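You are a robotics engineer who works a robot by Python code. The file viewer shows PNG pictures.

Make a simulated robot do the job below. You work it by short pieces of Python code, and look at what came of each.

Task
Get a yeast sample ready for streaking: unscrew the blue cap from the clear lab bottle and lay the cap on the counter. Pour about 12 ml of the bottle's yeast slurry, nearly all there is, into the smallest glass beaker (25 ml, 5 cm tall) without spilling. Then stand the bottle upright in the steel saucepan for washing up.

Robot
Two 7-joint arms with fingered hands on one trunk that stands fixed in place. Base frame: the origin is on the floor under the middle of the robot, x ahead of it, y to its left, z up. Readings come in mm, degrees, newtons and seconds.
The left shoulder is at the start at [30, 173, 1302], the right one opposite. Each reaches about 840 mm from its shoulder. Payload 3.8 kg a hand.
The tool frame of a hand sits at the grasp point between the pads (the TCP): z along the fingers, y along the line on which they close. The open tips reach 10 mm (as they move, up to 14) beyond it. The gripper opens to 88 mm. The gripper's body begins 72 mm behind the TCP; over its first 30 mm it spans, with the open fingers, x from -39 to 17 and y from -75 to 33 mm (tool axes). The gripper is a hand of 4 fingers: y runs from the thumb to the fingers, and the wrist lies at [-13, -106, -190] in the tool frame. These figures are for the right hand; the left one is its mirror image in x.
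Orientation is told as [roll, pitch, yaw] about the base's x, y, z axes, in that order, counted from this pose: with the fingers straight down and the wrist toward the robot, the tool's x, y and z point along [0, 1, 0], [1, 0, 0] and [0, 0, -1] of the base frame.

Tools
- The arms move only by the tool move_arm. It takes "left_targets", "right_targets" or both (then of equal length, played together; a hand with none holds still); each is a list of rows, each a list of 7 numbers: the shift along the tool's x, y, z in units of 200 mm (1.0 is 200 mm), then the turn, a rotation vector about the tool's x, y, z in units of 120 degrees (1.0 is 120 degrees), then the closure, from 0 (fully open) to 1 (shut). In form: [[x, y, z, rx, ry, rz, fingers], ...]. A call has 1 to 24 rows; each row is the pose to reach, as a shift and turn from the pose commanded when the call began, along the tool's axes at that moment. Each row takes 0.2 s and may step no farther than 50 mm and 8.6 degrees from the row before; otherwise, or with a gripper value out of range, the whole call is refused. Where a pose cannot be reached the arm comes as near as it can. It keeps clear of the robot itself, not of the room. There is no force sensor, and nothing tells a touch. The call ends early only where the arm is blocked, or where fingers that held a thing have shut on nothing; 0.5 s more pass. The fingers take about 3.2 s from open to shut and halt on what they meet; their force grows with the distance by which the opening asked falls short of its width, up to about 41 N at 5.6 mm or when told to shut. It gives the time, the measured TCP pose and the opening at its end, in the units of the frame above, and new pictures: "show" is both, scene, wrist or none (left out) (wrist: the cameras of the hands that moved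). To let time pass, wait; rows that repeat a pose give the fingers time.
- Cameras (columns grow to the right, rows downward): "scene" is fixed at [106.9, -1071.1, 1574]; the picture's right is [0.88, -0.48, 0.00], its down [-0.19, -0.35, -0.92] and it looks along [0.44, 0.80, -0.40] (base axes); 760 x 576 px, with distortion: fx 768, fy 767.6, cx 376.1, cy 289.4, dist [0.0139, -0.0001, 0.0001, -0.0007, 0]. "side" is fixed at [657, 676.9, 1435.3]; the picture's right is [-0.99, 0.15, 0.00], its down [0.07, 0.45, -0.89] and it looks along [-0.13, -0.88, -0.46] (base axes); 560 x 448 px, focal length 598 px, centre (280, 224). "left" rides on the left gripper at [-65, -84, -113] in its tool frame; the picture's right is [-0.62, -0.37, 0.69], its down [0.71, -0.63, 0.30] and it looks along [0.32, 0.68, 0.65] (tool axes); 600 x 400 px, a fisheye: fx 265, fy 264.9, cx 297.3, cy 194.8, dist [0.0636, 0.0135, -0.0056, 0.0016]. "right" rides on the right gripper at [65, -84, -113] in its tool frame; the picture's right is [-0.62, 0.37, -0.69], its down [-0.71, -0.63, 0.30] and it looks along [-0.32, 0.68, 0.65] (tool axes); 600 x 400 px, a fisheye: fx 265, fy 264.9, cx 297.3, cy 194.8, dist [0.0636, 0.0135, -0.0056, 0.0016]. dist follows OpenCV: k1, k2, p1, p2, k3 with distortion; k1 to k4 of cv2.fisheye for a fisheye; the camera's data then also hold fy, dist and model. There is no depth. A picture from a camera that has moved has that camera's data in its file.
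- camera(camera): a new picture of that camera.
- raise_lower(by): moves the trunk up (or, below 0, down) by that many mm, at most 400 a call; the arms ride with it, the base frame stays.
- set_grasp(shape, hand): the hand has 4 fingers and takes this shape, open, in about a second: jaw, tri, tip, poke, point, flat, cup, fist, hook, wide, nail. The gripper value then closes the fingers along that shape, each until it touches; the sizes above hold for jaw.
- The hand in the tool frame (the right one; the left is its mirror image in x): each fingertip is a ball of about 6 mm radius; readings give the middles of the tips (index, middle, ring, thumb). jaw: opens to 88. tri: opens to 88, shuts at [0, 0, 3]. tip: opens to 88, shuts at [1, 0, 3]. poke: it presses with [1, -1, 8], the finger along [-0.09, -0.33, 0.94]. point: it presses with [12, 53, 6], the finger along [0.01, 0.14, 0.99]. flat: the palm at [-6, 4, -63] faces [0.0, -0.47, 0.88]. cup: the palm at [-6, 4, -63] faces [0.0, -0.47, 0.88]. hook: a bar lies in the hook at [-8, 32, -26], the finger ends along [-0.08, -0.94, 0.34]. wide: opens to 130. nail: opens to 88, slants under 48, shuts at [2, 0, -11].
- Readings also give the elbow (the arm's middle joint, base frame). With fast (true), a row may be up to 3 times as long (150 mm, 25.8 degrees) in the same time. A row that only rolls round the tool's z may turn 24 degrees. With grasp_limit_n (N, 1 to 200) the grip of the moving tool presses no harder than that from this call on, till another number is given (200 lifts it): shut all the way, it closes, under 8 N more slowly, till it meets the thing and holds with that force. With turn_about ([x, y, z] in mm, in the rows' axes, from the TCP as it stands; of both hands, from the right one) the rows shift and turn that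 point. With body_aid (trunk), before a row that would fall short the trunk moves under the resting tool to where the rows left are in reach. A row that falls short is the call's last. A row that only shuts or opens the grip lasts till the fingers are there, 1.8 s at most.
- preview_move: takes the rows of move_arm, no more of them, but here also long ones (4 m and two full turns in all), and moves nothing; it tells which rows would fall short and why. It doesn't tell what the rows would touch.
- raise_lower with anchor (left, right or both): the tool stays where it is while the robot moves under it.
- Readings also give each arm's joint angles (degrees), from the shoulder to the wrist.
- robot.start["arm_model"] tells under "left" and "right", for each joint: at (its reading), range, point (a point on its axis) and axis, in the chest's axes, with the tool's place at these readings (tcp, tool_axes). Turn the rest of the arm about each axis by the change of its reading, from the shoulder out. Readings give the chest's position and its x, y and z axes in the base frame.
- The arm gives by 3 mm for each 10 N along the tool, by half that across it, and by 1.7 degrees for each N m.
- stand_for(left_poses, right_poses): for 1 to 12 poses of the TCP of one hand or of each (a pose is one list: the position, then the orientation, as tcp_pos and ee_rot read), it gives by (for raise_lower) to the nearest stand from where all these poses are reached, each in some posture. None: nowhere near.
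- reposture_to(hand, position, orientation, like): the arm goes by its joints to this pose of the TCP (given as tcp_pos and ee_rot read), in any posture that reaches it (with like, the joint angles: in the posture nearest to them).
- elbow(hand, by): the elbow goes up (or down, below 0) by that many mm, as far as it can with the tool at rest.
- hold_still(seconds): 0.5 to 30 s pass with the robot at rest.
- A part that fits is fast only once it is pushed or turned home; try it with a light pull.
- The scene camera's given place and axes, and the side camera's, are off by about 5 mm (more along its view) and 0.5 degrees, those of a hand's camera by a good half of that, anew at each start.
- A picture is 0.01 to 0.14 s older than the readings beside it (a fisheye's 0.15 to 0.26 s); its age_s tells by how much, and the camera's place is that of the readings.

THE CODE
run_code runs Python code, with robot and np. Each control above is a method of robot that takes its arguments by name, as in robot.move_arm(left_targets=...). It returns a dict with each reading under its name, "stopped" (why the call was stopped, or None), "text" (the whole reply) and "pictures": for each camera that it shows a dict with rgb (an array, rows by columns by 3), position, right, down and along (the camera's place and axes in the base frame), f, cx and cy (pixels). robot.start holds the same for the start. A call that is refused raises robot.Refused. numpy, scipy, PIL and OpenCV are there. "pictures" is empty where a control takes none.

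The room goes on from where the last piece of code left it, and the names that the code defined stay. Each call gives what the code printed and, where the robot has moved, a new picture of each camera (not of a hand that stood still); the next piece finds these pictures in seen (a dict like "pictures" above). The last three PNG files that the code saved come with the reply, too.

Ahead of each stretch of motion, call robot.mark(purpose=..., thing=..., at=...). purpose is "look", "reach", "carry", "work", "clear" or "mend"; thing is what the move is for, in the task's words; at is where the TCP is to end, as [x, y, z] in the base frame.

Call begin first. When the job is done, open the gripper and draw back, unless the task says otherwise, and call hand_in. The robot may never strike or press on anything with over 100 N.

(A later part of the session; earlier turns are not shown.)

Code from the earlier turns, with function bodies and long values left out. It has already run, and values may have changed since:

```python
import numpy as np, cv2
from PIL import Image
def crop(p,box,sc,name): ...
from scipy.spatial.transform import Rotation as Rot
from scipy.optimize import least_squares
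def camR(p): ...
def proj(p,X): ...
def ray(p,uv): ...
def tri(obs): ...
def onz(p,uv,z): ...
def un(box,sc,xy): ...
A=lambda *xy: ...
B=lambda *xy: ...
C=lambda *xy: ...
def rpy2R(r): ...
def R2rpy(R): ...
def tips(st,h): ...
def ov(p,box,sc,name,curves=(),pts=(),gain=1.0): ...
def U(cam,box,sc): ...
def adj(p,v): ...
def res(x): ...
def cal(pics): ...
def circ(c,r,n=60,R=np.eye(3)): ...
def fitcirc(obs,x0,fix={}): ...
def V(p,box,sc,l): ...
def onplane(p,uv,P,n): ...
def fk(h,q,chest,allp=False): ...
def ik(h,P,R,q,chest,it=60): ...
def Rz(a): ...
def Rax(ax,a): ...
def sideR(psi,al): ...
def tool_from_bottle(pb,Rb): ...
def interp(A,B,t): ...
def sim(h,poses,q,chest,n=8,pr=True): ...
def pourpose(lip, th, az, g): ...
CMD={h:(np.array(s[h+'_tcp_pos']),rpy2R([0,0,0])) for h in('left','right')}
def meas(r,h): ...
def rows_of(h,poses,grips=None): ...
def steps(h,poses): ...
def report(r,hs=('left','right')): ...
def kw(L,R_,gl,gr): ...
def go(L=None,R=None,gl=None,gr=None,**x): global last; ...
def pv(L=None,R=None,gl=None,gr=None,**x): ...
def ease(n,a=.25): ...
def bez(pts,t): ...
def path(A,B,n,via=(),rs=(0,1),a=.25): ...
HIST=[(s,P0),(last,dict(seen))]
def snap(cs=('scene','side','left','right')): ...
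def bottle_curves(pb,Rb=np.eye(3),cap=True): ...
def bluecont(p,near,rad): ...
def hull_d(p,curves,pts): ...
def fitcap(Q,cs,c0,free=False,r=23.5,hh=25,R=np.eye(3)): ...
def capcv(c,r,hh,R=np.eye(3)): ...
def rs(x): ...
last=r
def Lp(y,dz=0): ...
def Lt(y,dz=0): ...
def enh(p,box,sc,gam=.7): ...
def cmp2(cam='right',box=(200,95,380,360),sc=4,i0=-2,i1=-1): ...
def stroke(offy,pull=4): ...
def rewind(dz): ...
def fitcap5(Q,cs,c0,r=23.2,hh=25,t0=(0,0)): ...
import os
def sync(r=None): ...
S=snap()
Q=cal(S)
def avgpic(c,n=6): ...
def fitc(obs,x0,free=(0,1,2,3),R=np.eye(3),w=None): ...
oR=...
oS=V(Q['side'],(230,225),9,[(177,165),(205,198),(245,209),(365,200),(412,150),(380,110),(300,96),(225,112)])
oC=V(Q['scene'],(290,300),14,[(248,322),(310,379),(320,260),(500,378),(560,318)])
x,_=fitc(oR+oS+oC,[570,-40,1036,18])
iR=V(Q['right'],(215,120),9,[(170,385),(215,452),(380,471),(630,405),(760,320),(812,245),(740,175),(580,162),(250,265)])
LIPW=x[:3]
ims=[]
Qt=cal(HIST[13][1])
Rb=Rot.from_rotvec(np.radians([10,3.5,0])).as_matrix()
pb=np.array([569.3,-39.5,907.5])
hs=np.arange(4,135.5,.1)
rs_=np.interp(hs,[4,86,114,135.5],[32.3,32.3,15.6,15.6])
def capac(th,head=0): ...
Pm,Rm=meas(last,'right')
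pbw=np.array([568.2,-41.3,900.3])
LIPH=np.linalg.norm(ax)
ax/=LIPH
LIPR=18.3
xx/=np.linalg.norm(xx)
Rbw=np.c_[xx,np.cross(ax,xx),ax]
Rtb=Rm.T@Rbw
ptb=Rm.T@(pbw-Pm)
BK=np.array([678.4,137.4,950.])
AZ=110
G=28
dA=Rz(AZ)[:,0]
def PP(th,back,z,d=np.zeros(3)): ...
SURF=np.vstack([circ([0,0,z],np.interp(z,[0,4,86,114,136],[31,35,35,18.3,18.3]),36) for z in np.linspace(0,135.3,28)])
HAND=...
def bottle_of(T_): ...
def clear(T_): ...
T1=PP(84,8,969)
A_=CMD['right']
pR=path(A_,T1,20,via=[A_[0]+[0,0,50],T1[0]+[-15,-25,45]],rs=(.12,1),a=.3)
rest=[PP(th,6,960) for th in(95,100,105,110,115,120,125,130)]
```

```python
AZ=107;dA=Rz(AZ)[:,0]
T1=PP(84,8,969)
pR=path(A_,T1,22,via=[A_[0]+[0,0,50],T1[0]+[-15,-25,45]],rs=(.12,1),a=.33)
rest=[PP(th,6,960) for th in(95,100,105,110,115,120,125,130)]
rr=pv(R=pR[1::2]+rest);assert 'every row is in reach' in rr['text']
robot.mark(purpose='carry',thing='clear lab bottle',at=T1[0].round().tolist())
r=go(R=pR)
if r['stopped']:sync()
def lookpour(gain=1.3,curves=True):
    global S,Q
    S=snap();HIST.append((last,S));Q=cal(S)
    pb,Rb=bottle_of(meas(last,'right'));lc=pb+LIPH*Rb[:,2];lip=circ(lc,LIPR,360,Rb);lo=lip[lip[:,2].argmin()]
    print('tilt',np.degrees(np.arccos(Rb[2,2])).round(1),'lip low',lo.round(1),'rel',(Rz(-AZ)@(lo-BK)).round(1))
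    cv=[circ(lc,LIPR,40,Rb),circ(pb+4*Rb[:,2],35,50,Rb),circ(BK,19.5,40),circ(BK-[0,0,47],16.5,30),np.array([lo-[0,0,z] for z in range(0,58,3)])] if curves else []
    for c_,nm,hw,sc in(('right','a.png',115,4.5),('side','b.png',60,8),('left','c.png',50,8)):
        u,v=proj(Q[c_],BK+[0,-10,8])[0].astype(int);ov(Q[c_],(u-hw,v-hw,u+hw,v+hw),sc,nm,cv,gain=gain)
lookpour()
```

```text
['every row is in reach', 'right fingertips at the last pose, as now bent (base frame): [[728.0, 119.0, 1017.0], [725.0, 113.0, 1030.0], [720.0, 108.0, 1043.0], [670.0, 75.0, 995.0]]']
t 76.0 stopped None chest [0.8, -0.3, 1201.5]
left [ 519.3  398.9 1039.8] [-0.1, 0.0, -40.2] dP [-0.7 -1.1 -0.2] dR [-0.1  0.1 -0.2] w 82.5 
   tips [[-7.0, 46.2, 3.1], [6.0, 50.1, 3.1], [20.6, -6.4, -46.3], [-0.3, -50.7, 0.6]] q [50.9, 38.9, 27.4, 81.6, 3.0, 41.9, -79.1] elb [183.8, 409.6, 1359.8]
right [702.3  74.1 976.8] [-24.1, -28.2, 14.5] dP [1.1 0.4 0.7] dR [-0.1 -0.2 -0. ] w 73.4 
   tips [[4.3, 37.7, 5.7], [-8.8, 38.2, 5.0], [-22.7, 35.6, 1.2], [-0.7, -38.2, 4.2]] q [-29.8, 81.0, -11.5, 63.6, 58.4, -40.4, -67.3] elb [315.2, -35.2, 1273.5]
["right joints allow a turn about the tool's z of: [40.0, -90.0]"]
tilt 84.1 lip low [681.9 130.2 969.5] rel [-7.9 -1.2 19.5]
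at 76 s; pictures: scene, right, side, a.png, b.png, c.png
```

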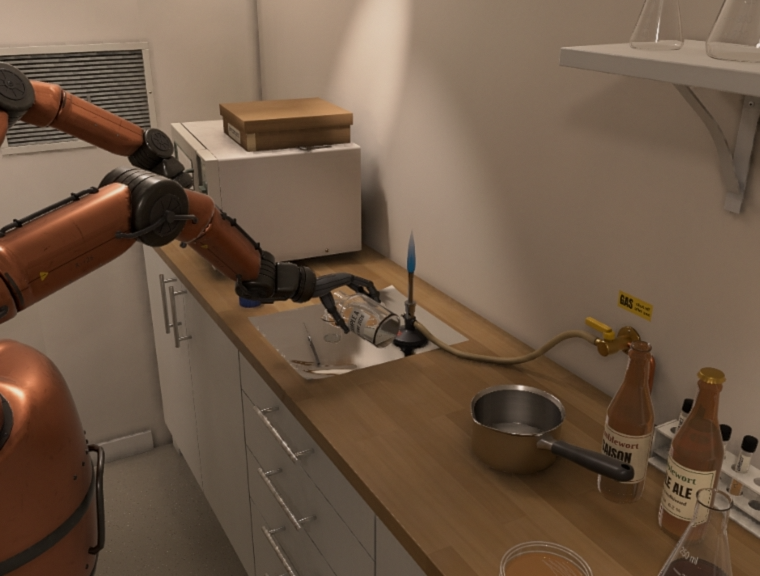

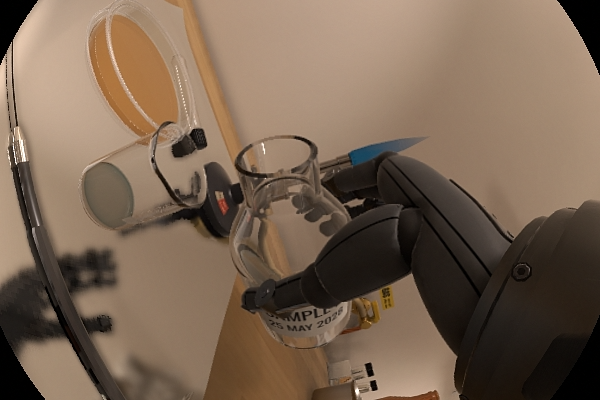

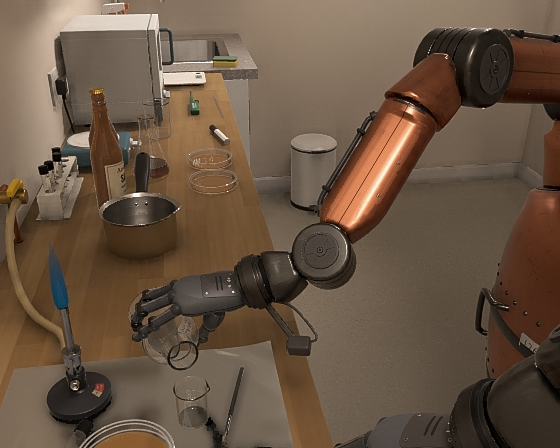

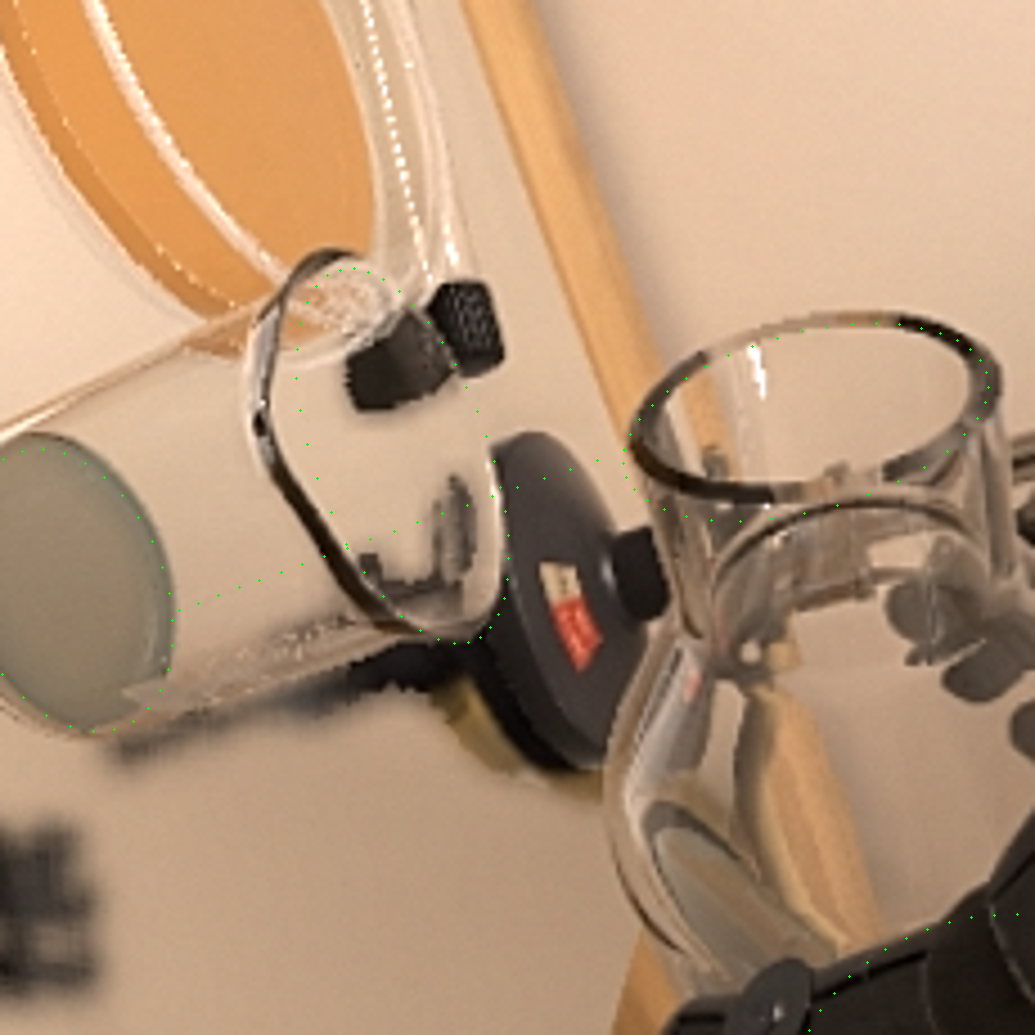

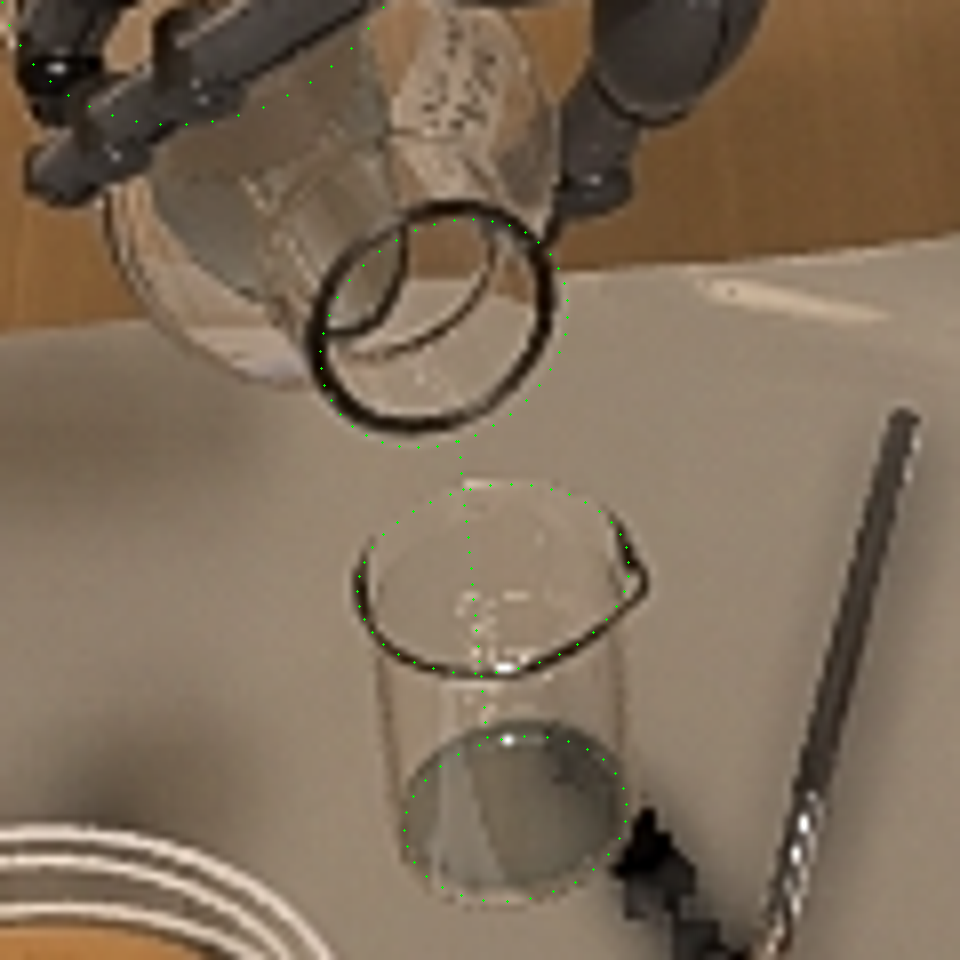

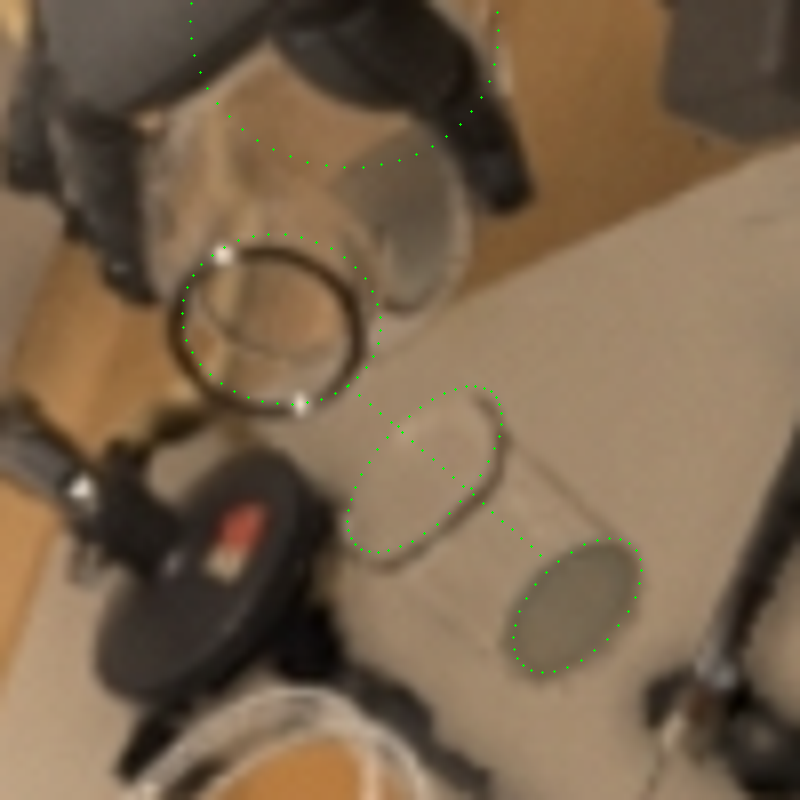

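```python
D=np.array([-3.2,-.4,-1.5])
pR=[PP(84+13*u,8-2*u,969-9.5*u,D*u) for u in(.12,.3,.5,.68,.83,.94,1)]+[PP(th,6,959.5,D) for th in np.linspace(97,106,18)[1:]]
print([clear(p)['bk'] for p in pR])
robot.mark(purpose='work',thing='yeast slurry',at=pR[-1][0].round().tolist())
r=go(R=pR,show='both')
if r['stopped']:sync()
lookpour()
Image.fromarray(np.hstack([enh(HIST[-2][1]['right'],(70,100,290,300),3),enh(r['pictures']['right'],(70,100,290,300),3)])).save('c.png')
```

```text
[17, 15, 14, 12, 11, 10, 10, 10, 10, 10, 10, 11, 11, 11, 11, 11, 11, 11, 12, 12, 12, 12, 12, 12]
t 81.1 stopped None chest [0.7, -0.2, 1201.5]
left [ 519.2  399.  1039.8] [-0.1, 0.0, -40.2] dP [-0.8 -1.  -0.2] dR [-0.1  0.1 -0.2] w 82.5 
   tips [[-7.0, 46.2, 3.1], [6.0, 50.1, 3.1], [20.6, -6.4, -46.3], [-0.3, -50.7, 0.6]] q [50.9, 38.9, 27.4, 81.6, 3.0, 41.9, -79.1] elb [183.8, 409.6, 1359.8]
right [696.7  83.2 989.7] [-48.7, -26.9, 26.0] dP [1.3 1.3 2.8] dR [ 0.1 -0.1  0. ] w 73.3 
   tips [[4.3, 37.7, 5.7], [-8.6, 36.8, 4.5], [-24.3, 34.5, 1.3], [2.3, -37.3, 4.4]] q [-35.6, 87.7, -16.1, 57.8, 63.8, -50.9, -84.6] elb [297.9, 4.1, 1243.8]
["right joints allow a turn about the tool's z of: [30.0, -40.0]"]
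tilt 105.9 lip low [678.3 132.6 960.8] rel [-4.5  1.5 10.8]
at 81 s; pictures: scene, right, side, a.png, b.png, c.png
```

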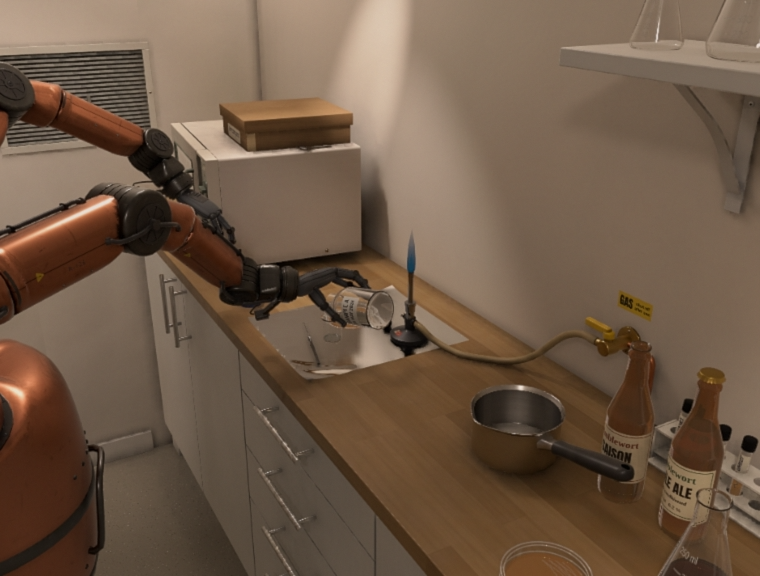

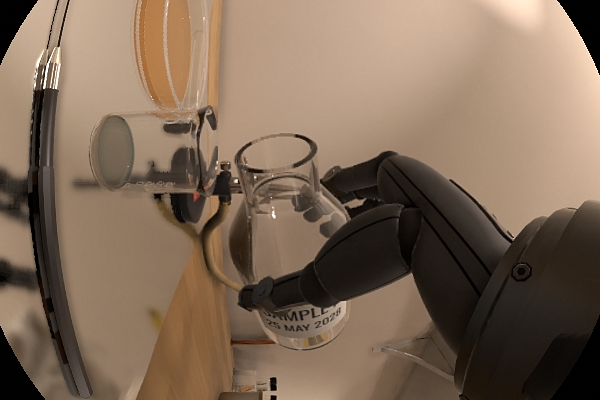

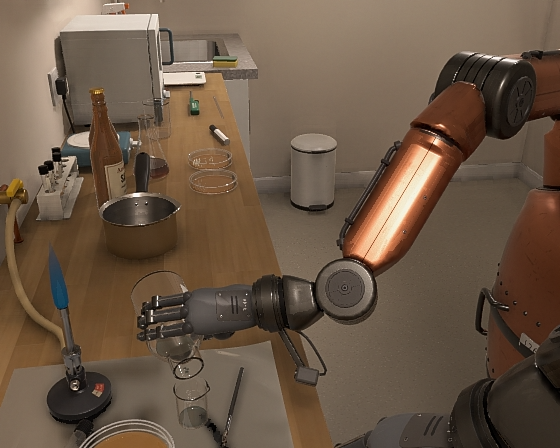

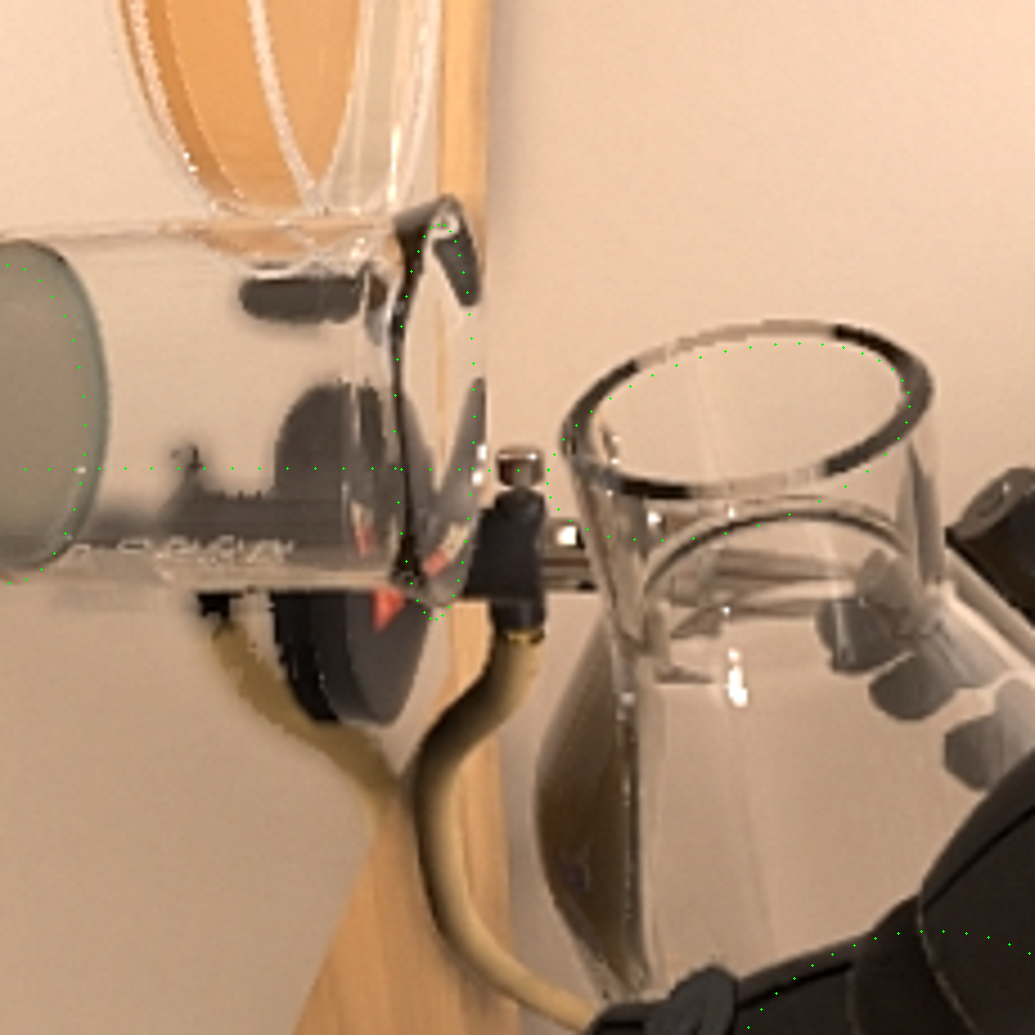

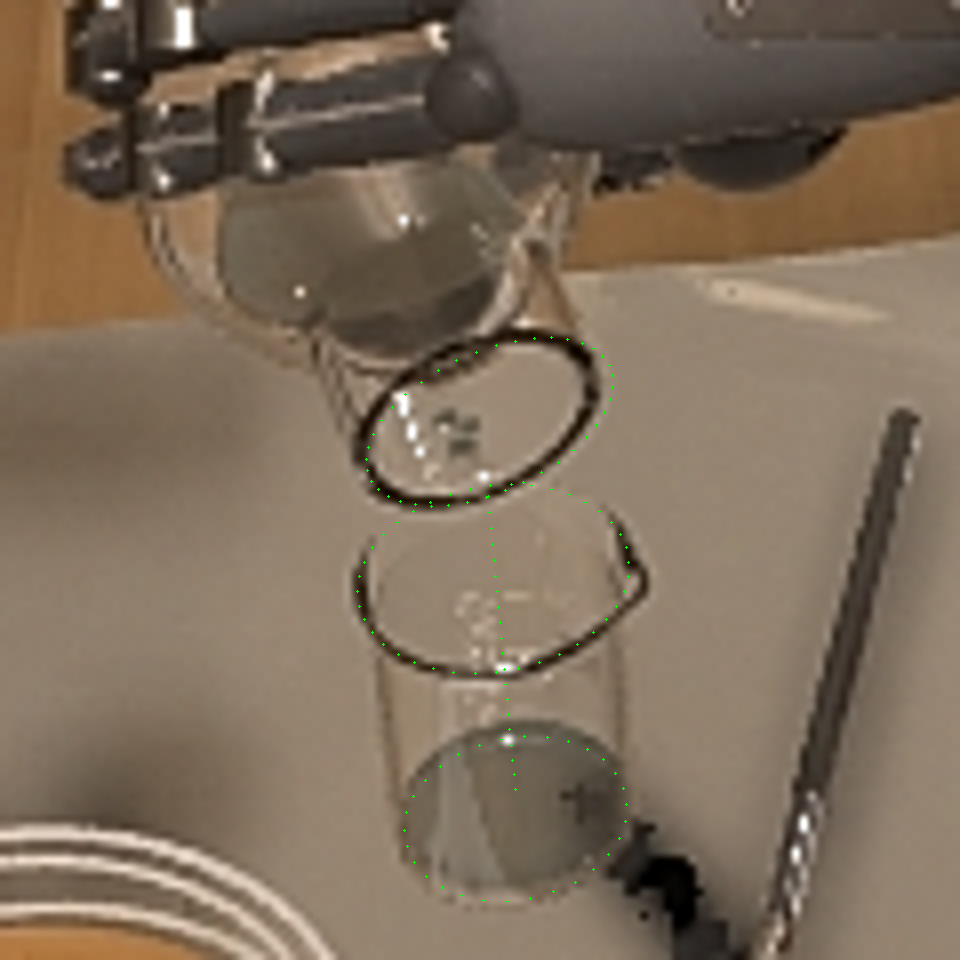

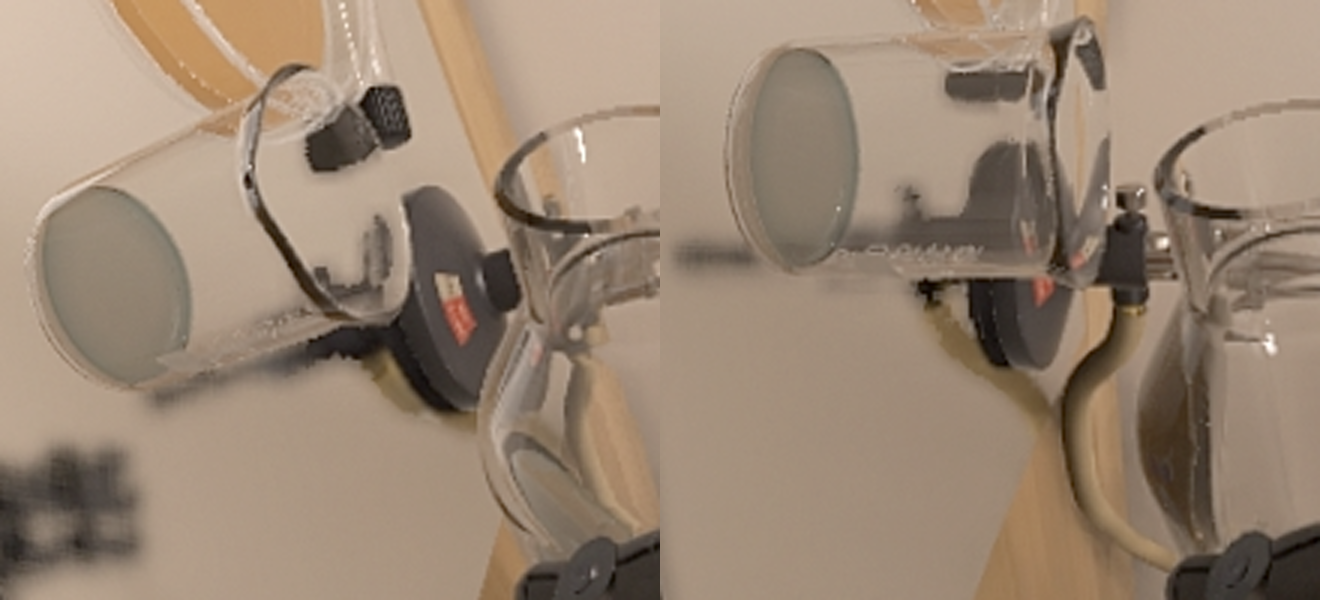

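```python
pR=[PP(106+7*u,6+min(1,3*u),959.5-min(1,3*u),D) for u in np.linspace(0,1,15)[1:]]
robot.mark(purpose='work',thing='yeast slurry',at=pR[-1][0].round().tolist())
r=go(R=pR,show='both')
if r['stopped']:sync()
lookpour()
Image.fromarray(np.hstack([enh(r['pictures']['right'],(70,70,290,300),3),enh(Q['right'],(70,70,290,300),3)])).save('c.png')
```

```text
t 84.7 stopped None chest [0.8, -0.2, 1201.5]
left [ 519.3  399.  1039.8] [-0.1, 0.0, -40.2] dP [-0.7 -1.  -0.2] dR [-0.1  0.1 -0.2] w 82.5 
   tips [[-7.0, 46.2, 3.1], [6.0, 50.1, 3.1], [20.6, -6.4, -46.3], [-0.3, -50.7, 0.6]] q [50.9, 38.9, 27.4, 81.6, 3.0, 41.9, -79.1] elb [183.8, 409.6, 1359.8]
right [694.6  86.1 992.4] [-56.6, -25.6, 29.4] dP [0.  1.4 0.3] dR [-0.1 -0.2 -0.1] w 72.6 
   tips [[4.3, 37.7, 5.7], [-8.6, 36.8, 4.5], [-24.3, 34.5, 1.3], [0.8, -38.3, 3.7]] q [-36.8, 90.2, -17.6, 55.3, 64.3, -53.9, -89.8] elb [292.9, 12.3, 1235.7]
["right joints allow a turn about the tool's z of: [30.0, -40.0]"]
tilt 113.1 lip low [677.5 131.7 957.1] rel [-5.2  2.5  7.1]
at 87 s; pictures: scene, right, side, a.png, b.png, c.png
```

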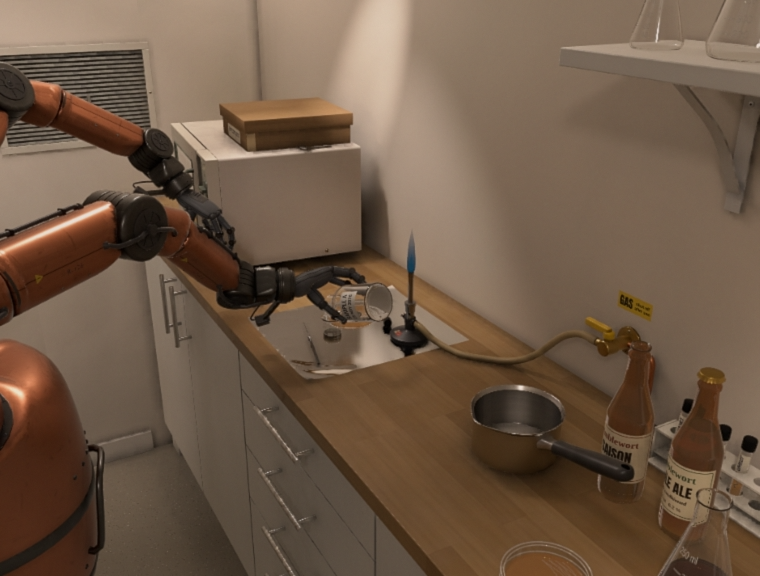

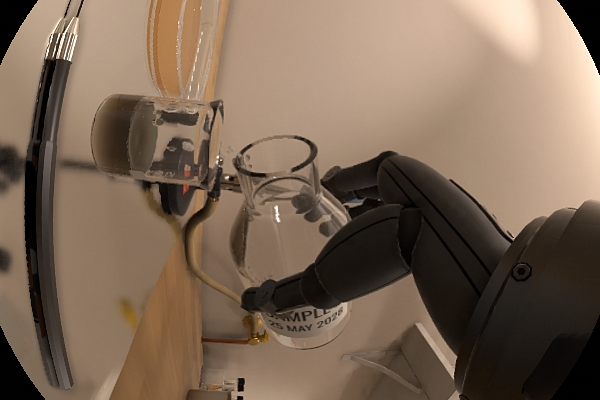

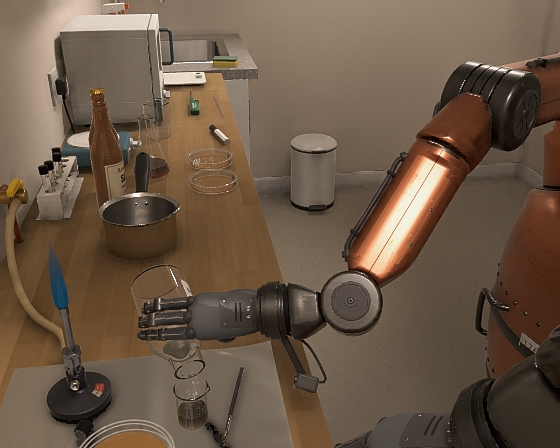

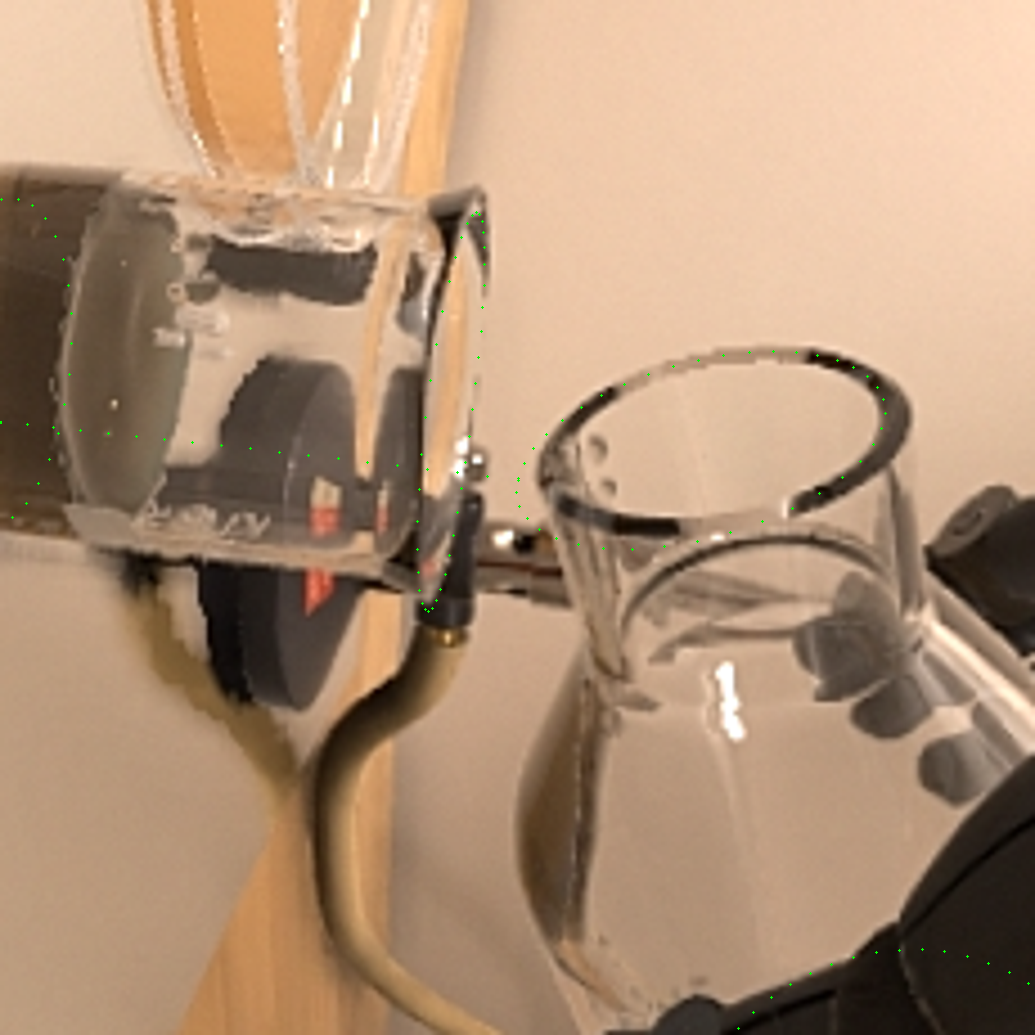

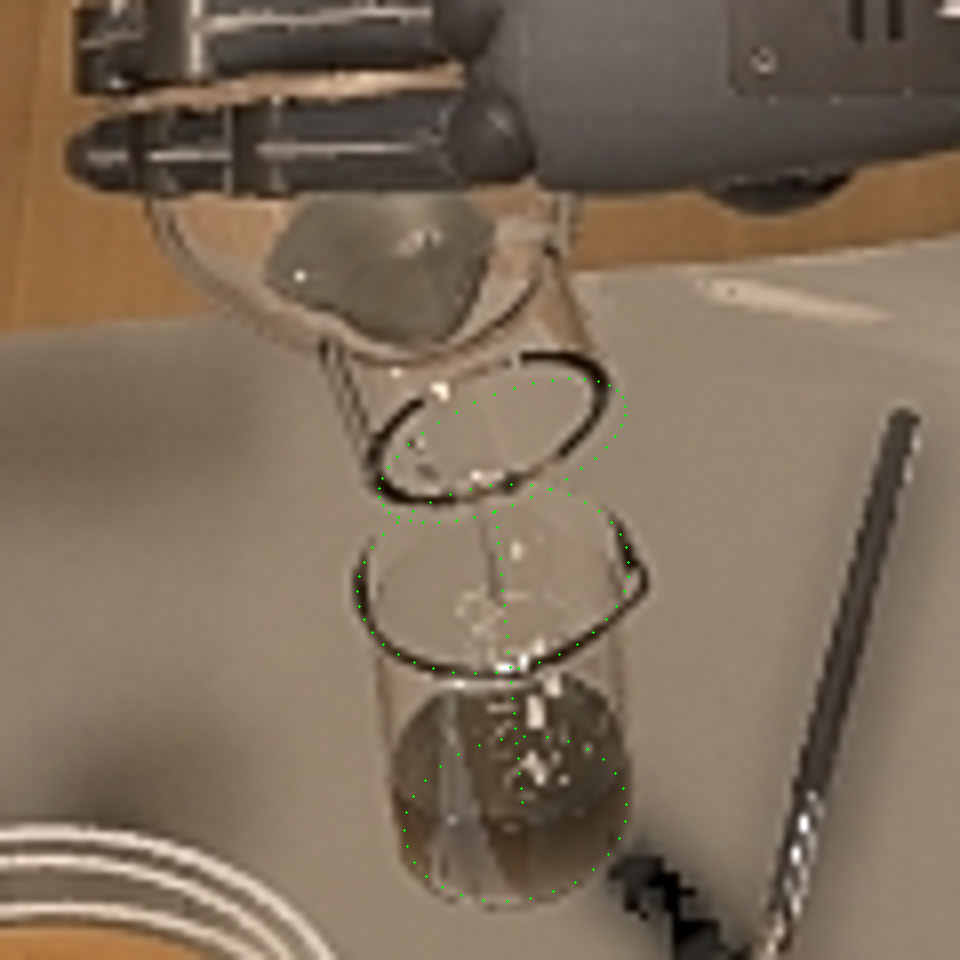

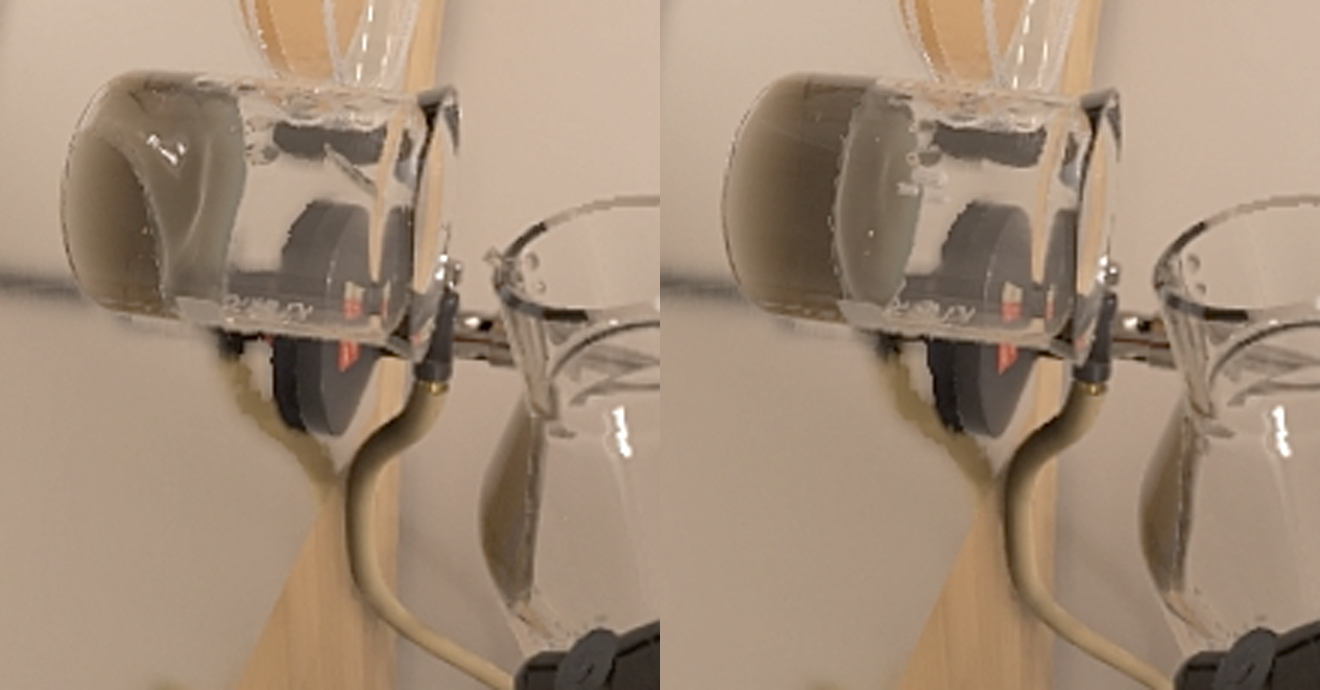

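```python
def rect(p,c,half=40,ppm=12,gam=.7):
    # upright view on the vertical plane through c facing the camera
    v=np.array(c)-p['position'];v[2]=0;v/=np.linalg.norm(v);rt=np.cross(v,[0,0,1])
    g=np.arange(-half*ppm,half*ppm)/ppm;Uu,Vv=np.meshgrid(g,-g)
    X=np.array(c)+Uu.reshape(-1,1)*rt+Vv.reshape(-1,1)*np.array([0,0,1]);uv=proj(p,X).reshape(*Uu.shape,2).astype(np.float32)
    im=cv2.remap((255*(p['rgb']/255.)**gam).astype(np.uint8),uv[...,0],uv[...,1],cv2.INTER_CUBIC)
    for z in range(int(c[2]-half)//5*5+5,int(c[2]+half),5):
        y=int((c[2]+half-z)*ppm);cv2.line(im,(0,y),(25,y),(255,0,0),1);cv2.putText(im,str(z),(28,y+4),0,.45,(255,0,0),1)
    print('cam dist',np.linalg.norm((np.array(c)-p['position'])[:2]).round(1),'cam z',p['position'][2].round(1))
    return im
S=snap();Q=cal(S)
Image.fromarray(rect(Q['right'],[678.4,138,930])).save('a.png')
Image.fromarray(rect(cal(HIST[-2][1])['right'],[678.4,138,930])).save('b.png')
Image.fromarray(np.hstack([rect(cal(HIST[-2][1])['right'],[693,85,970],45,8),rect(Q['right'],[693,85,970],45,8)])).save('c.png')
```

```text
cam dist 118.9 cam z 963.4
cam dist 119.4 cam z 974.0
cam dist 152.1 cam z 974.0
cam dist 151.2 cam z 963.4
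at 88 s; pictures: a.png, b.png, c.png
```

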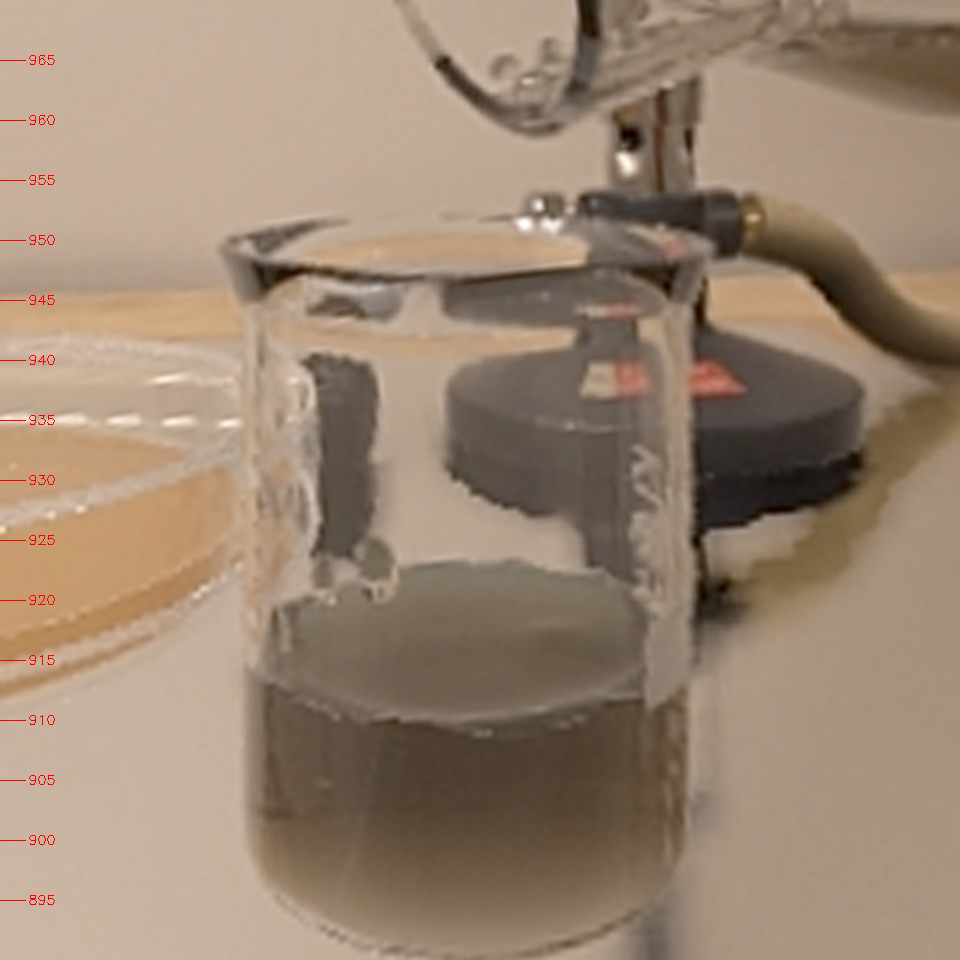

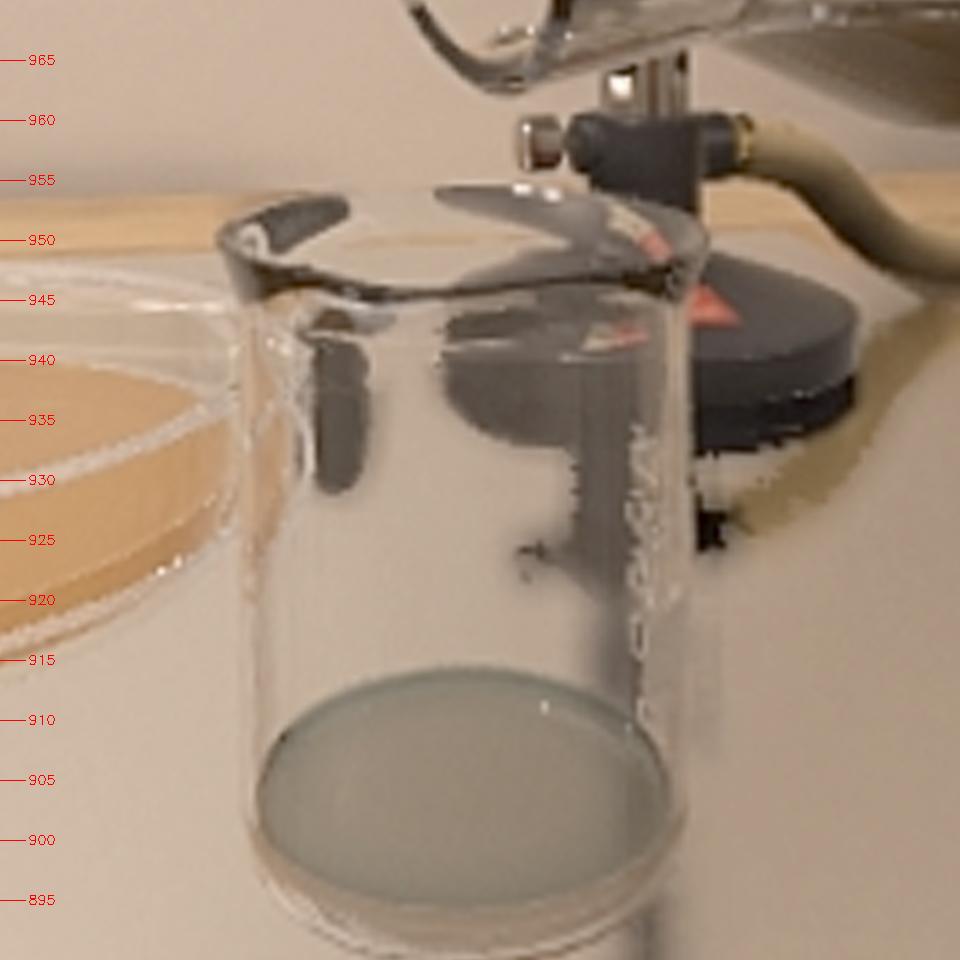

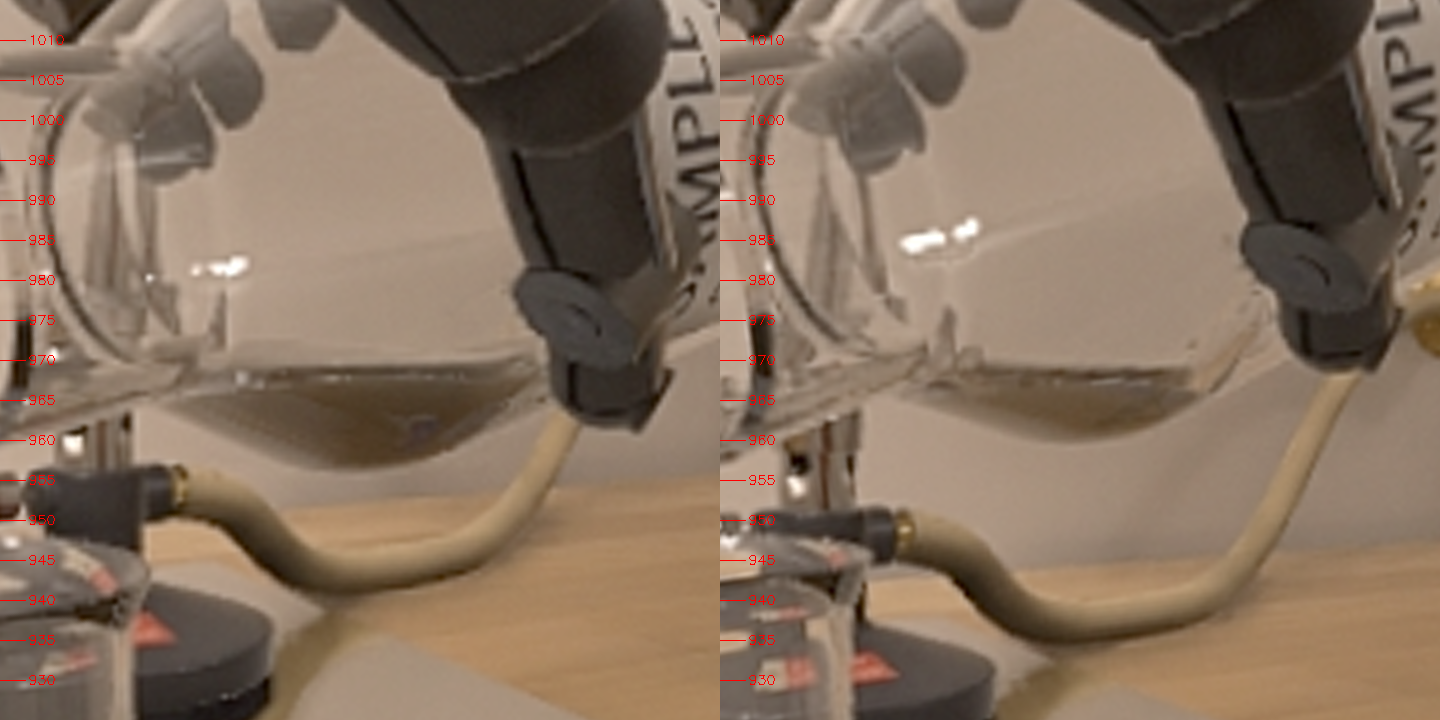

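```python
Image.fromarray(rect(cal(HIST[-3][1])['right'],[678.4,138,920])).save('a.png')
Image.fromarray(np.vstack([np.hstack([enh(pp['side'],(168,368,216,436),7) for pp in(HIST[0][1],HIST[-3][1],HIST[-2][1],S)]),np.hstack([enh(pp['left'],(297,52,345,100),7) for pp in(HIST[-4][1],HIST[-3][1],HIST[-2][1],S)])])).save('b.png')
Image.fromarray(np.hstack([enh(pp['scene'],(315,308,350,350),10) for pp in(HIST[0][1],HIST[-3][1],HIST[-2][1],S)])).save('c.png')
```

```text
cam dist 111.0 cam z 1003.5
at 88 s; pictures: a.png, b.png, c.png
```

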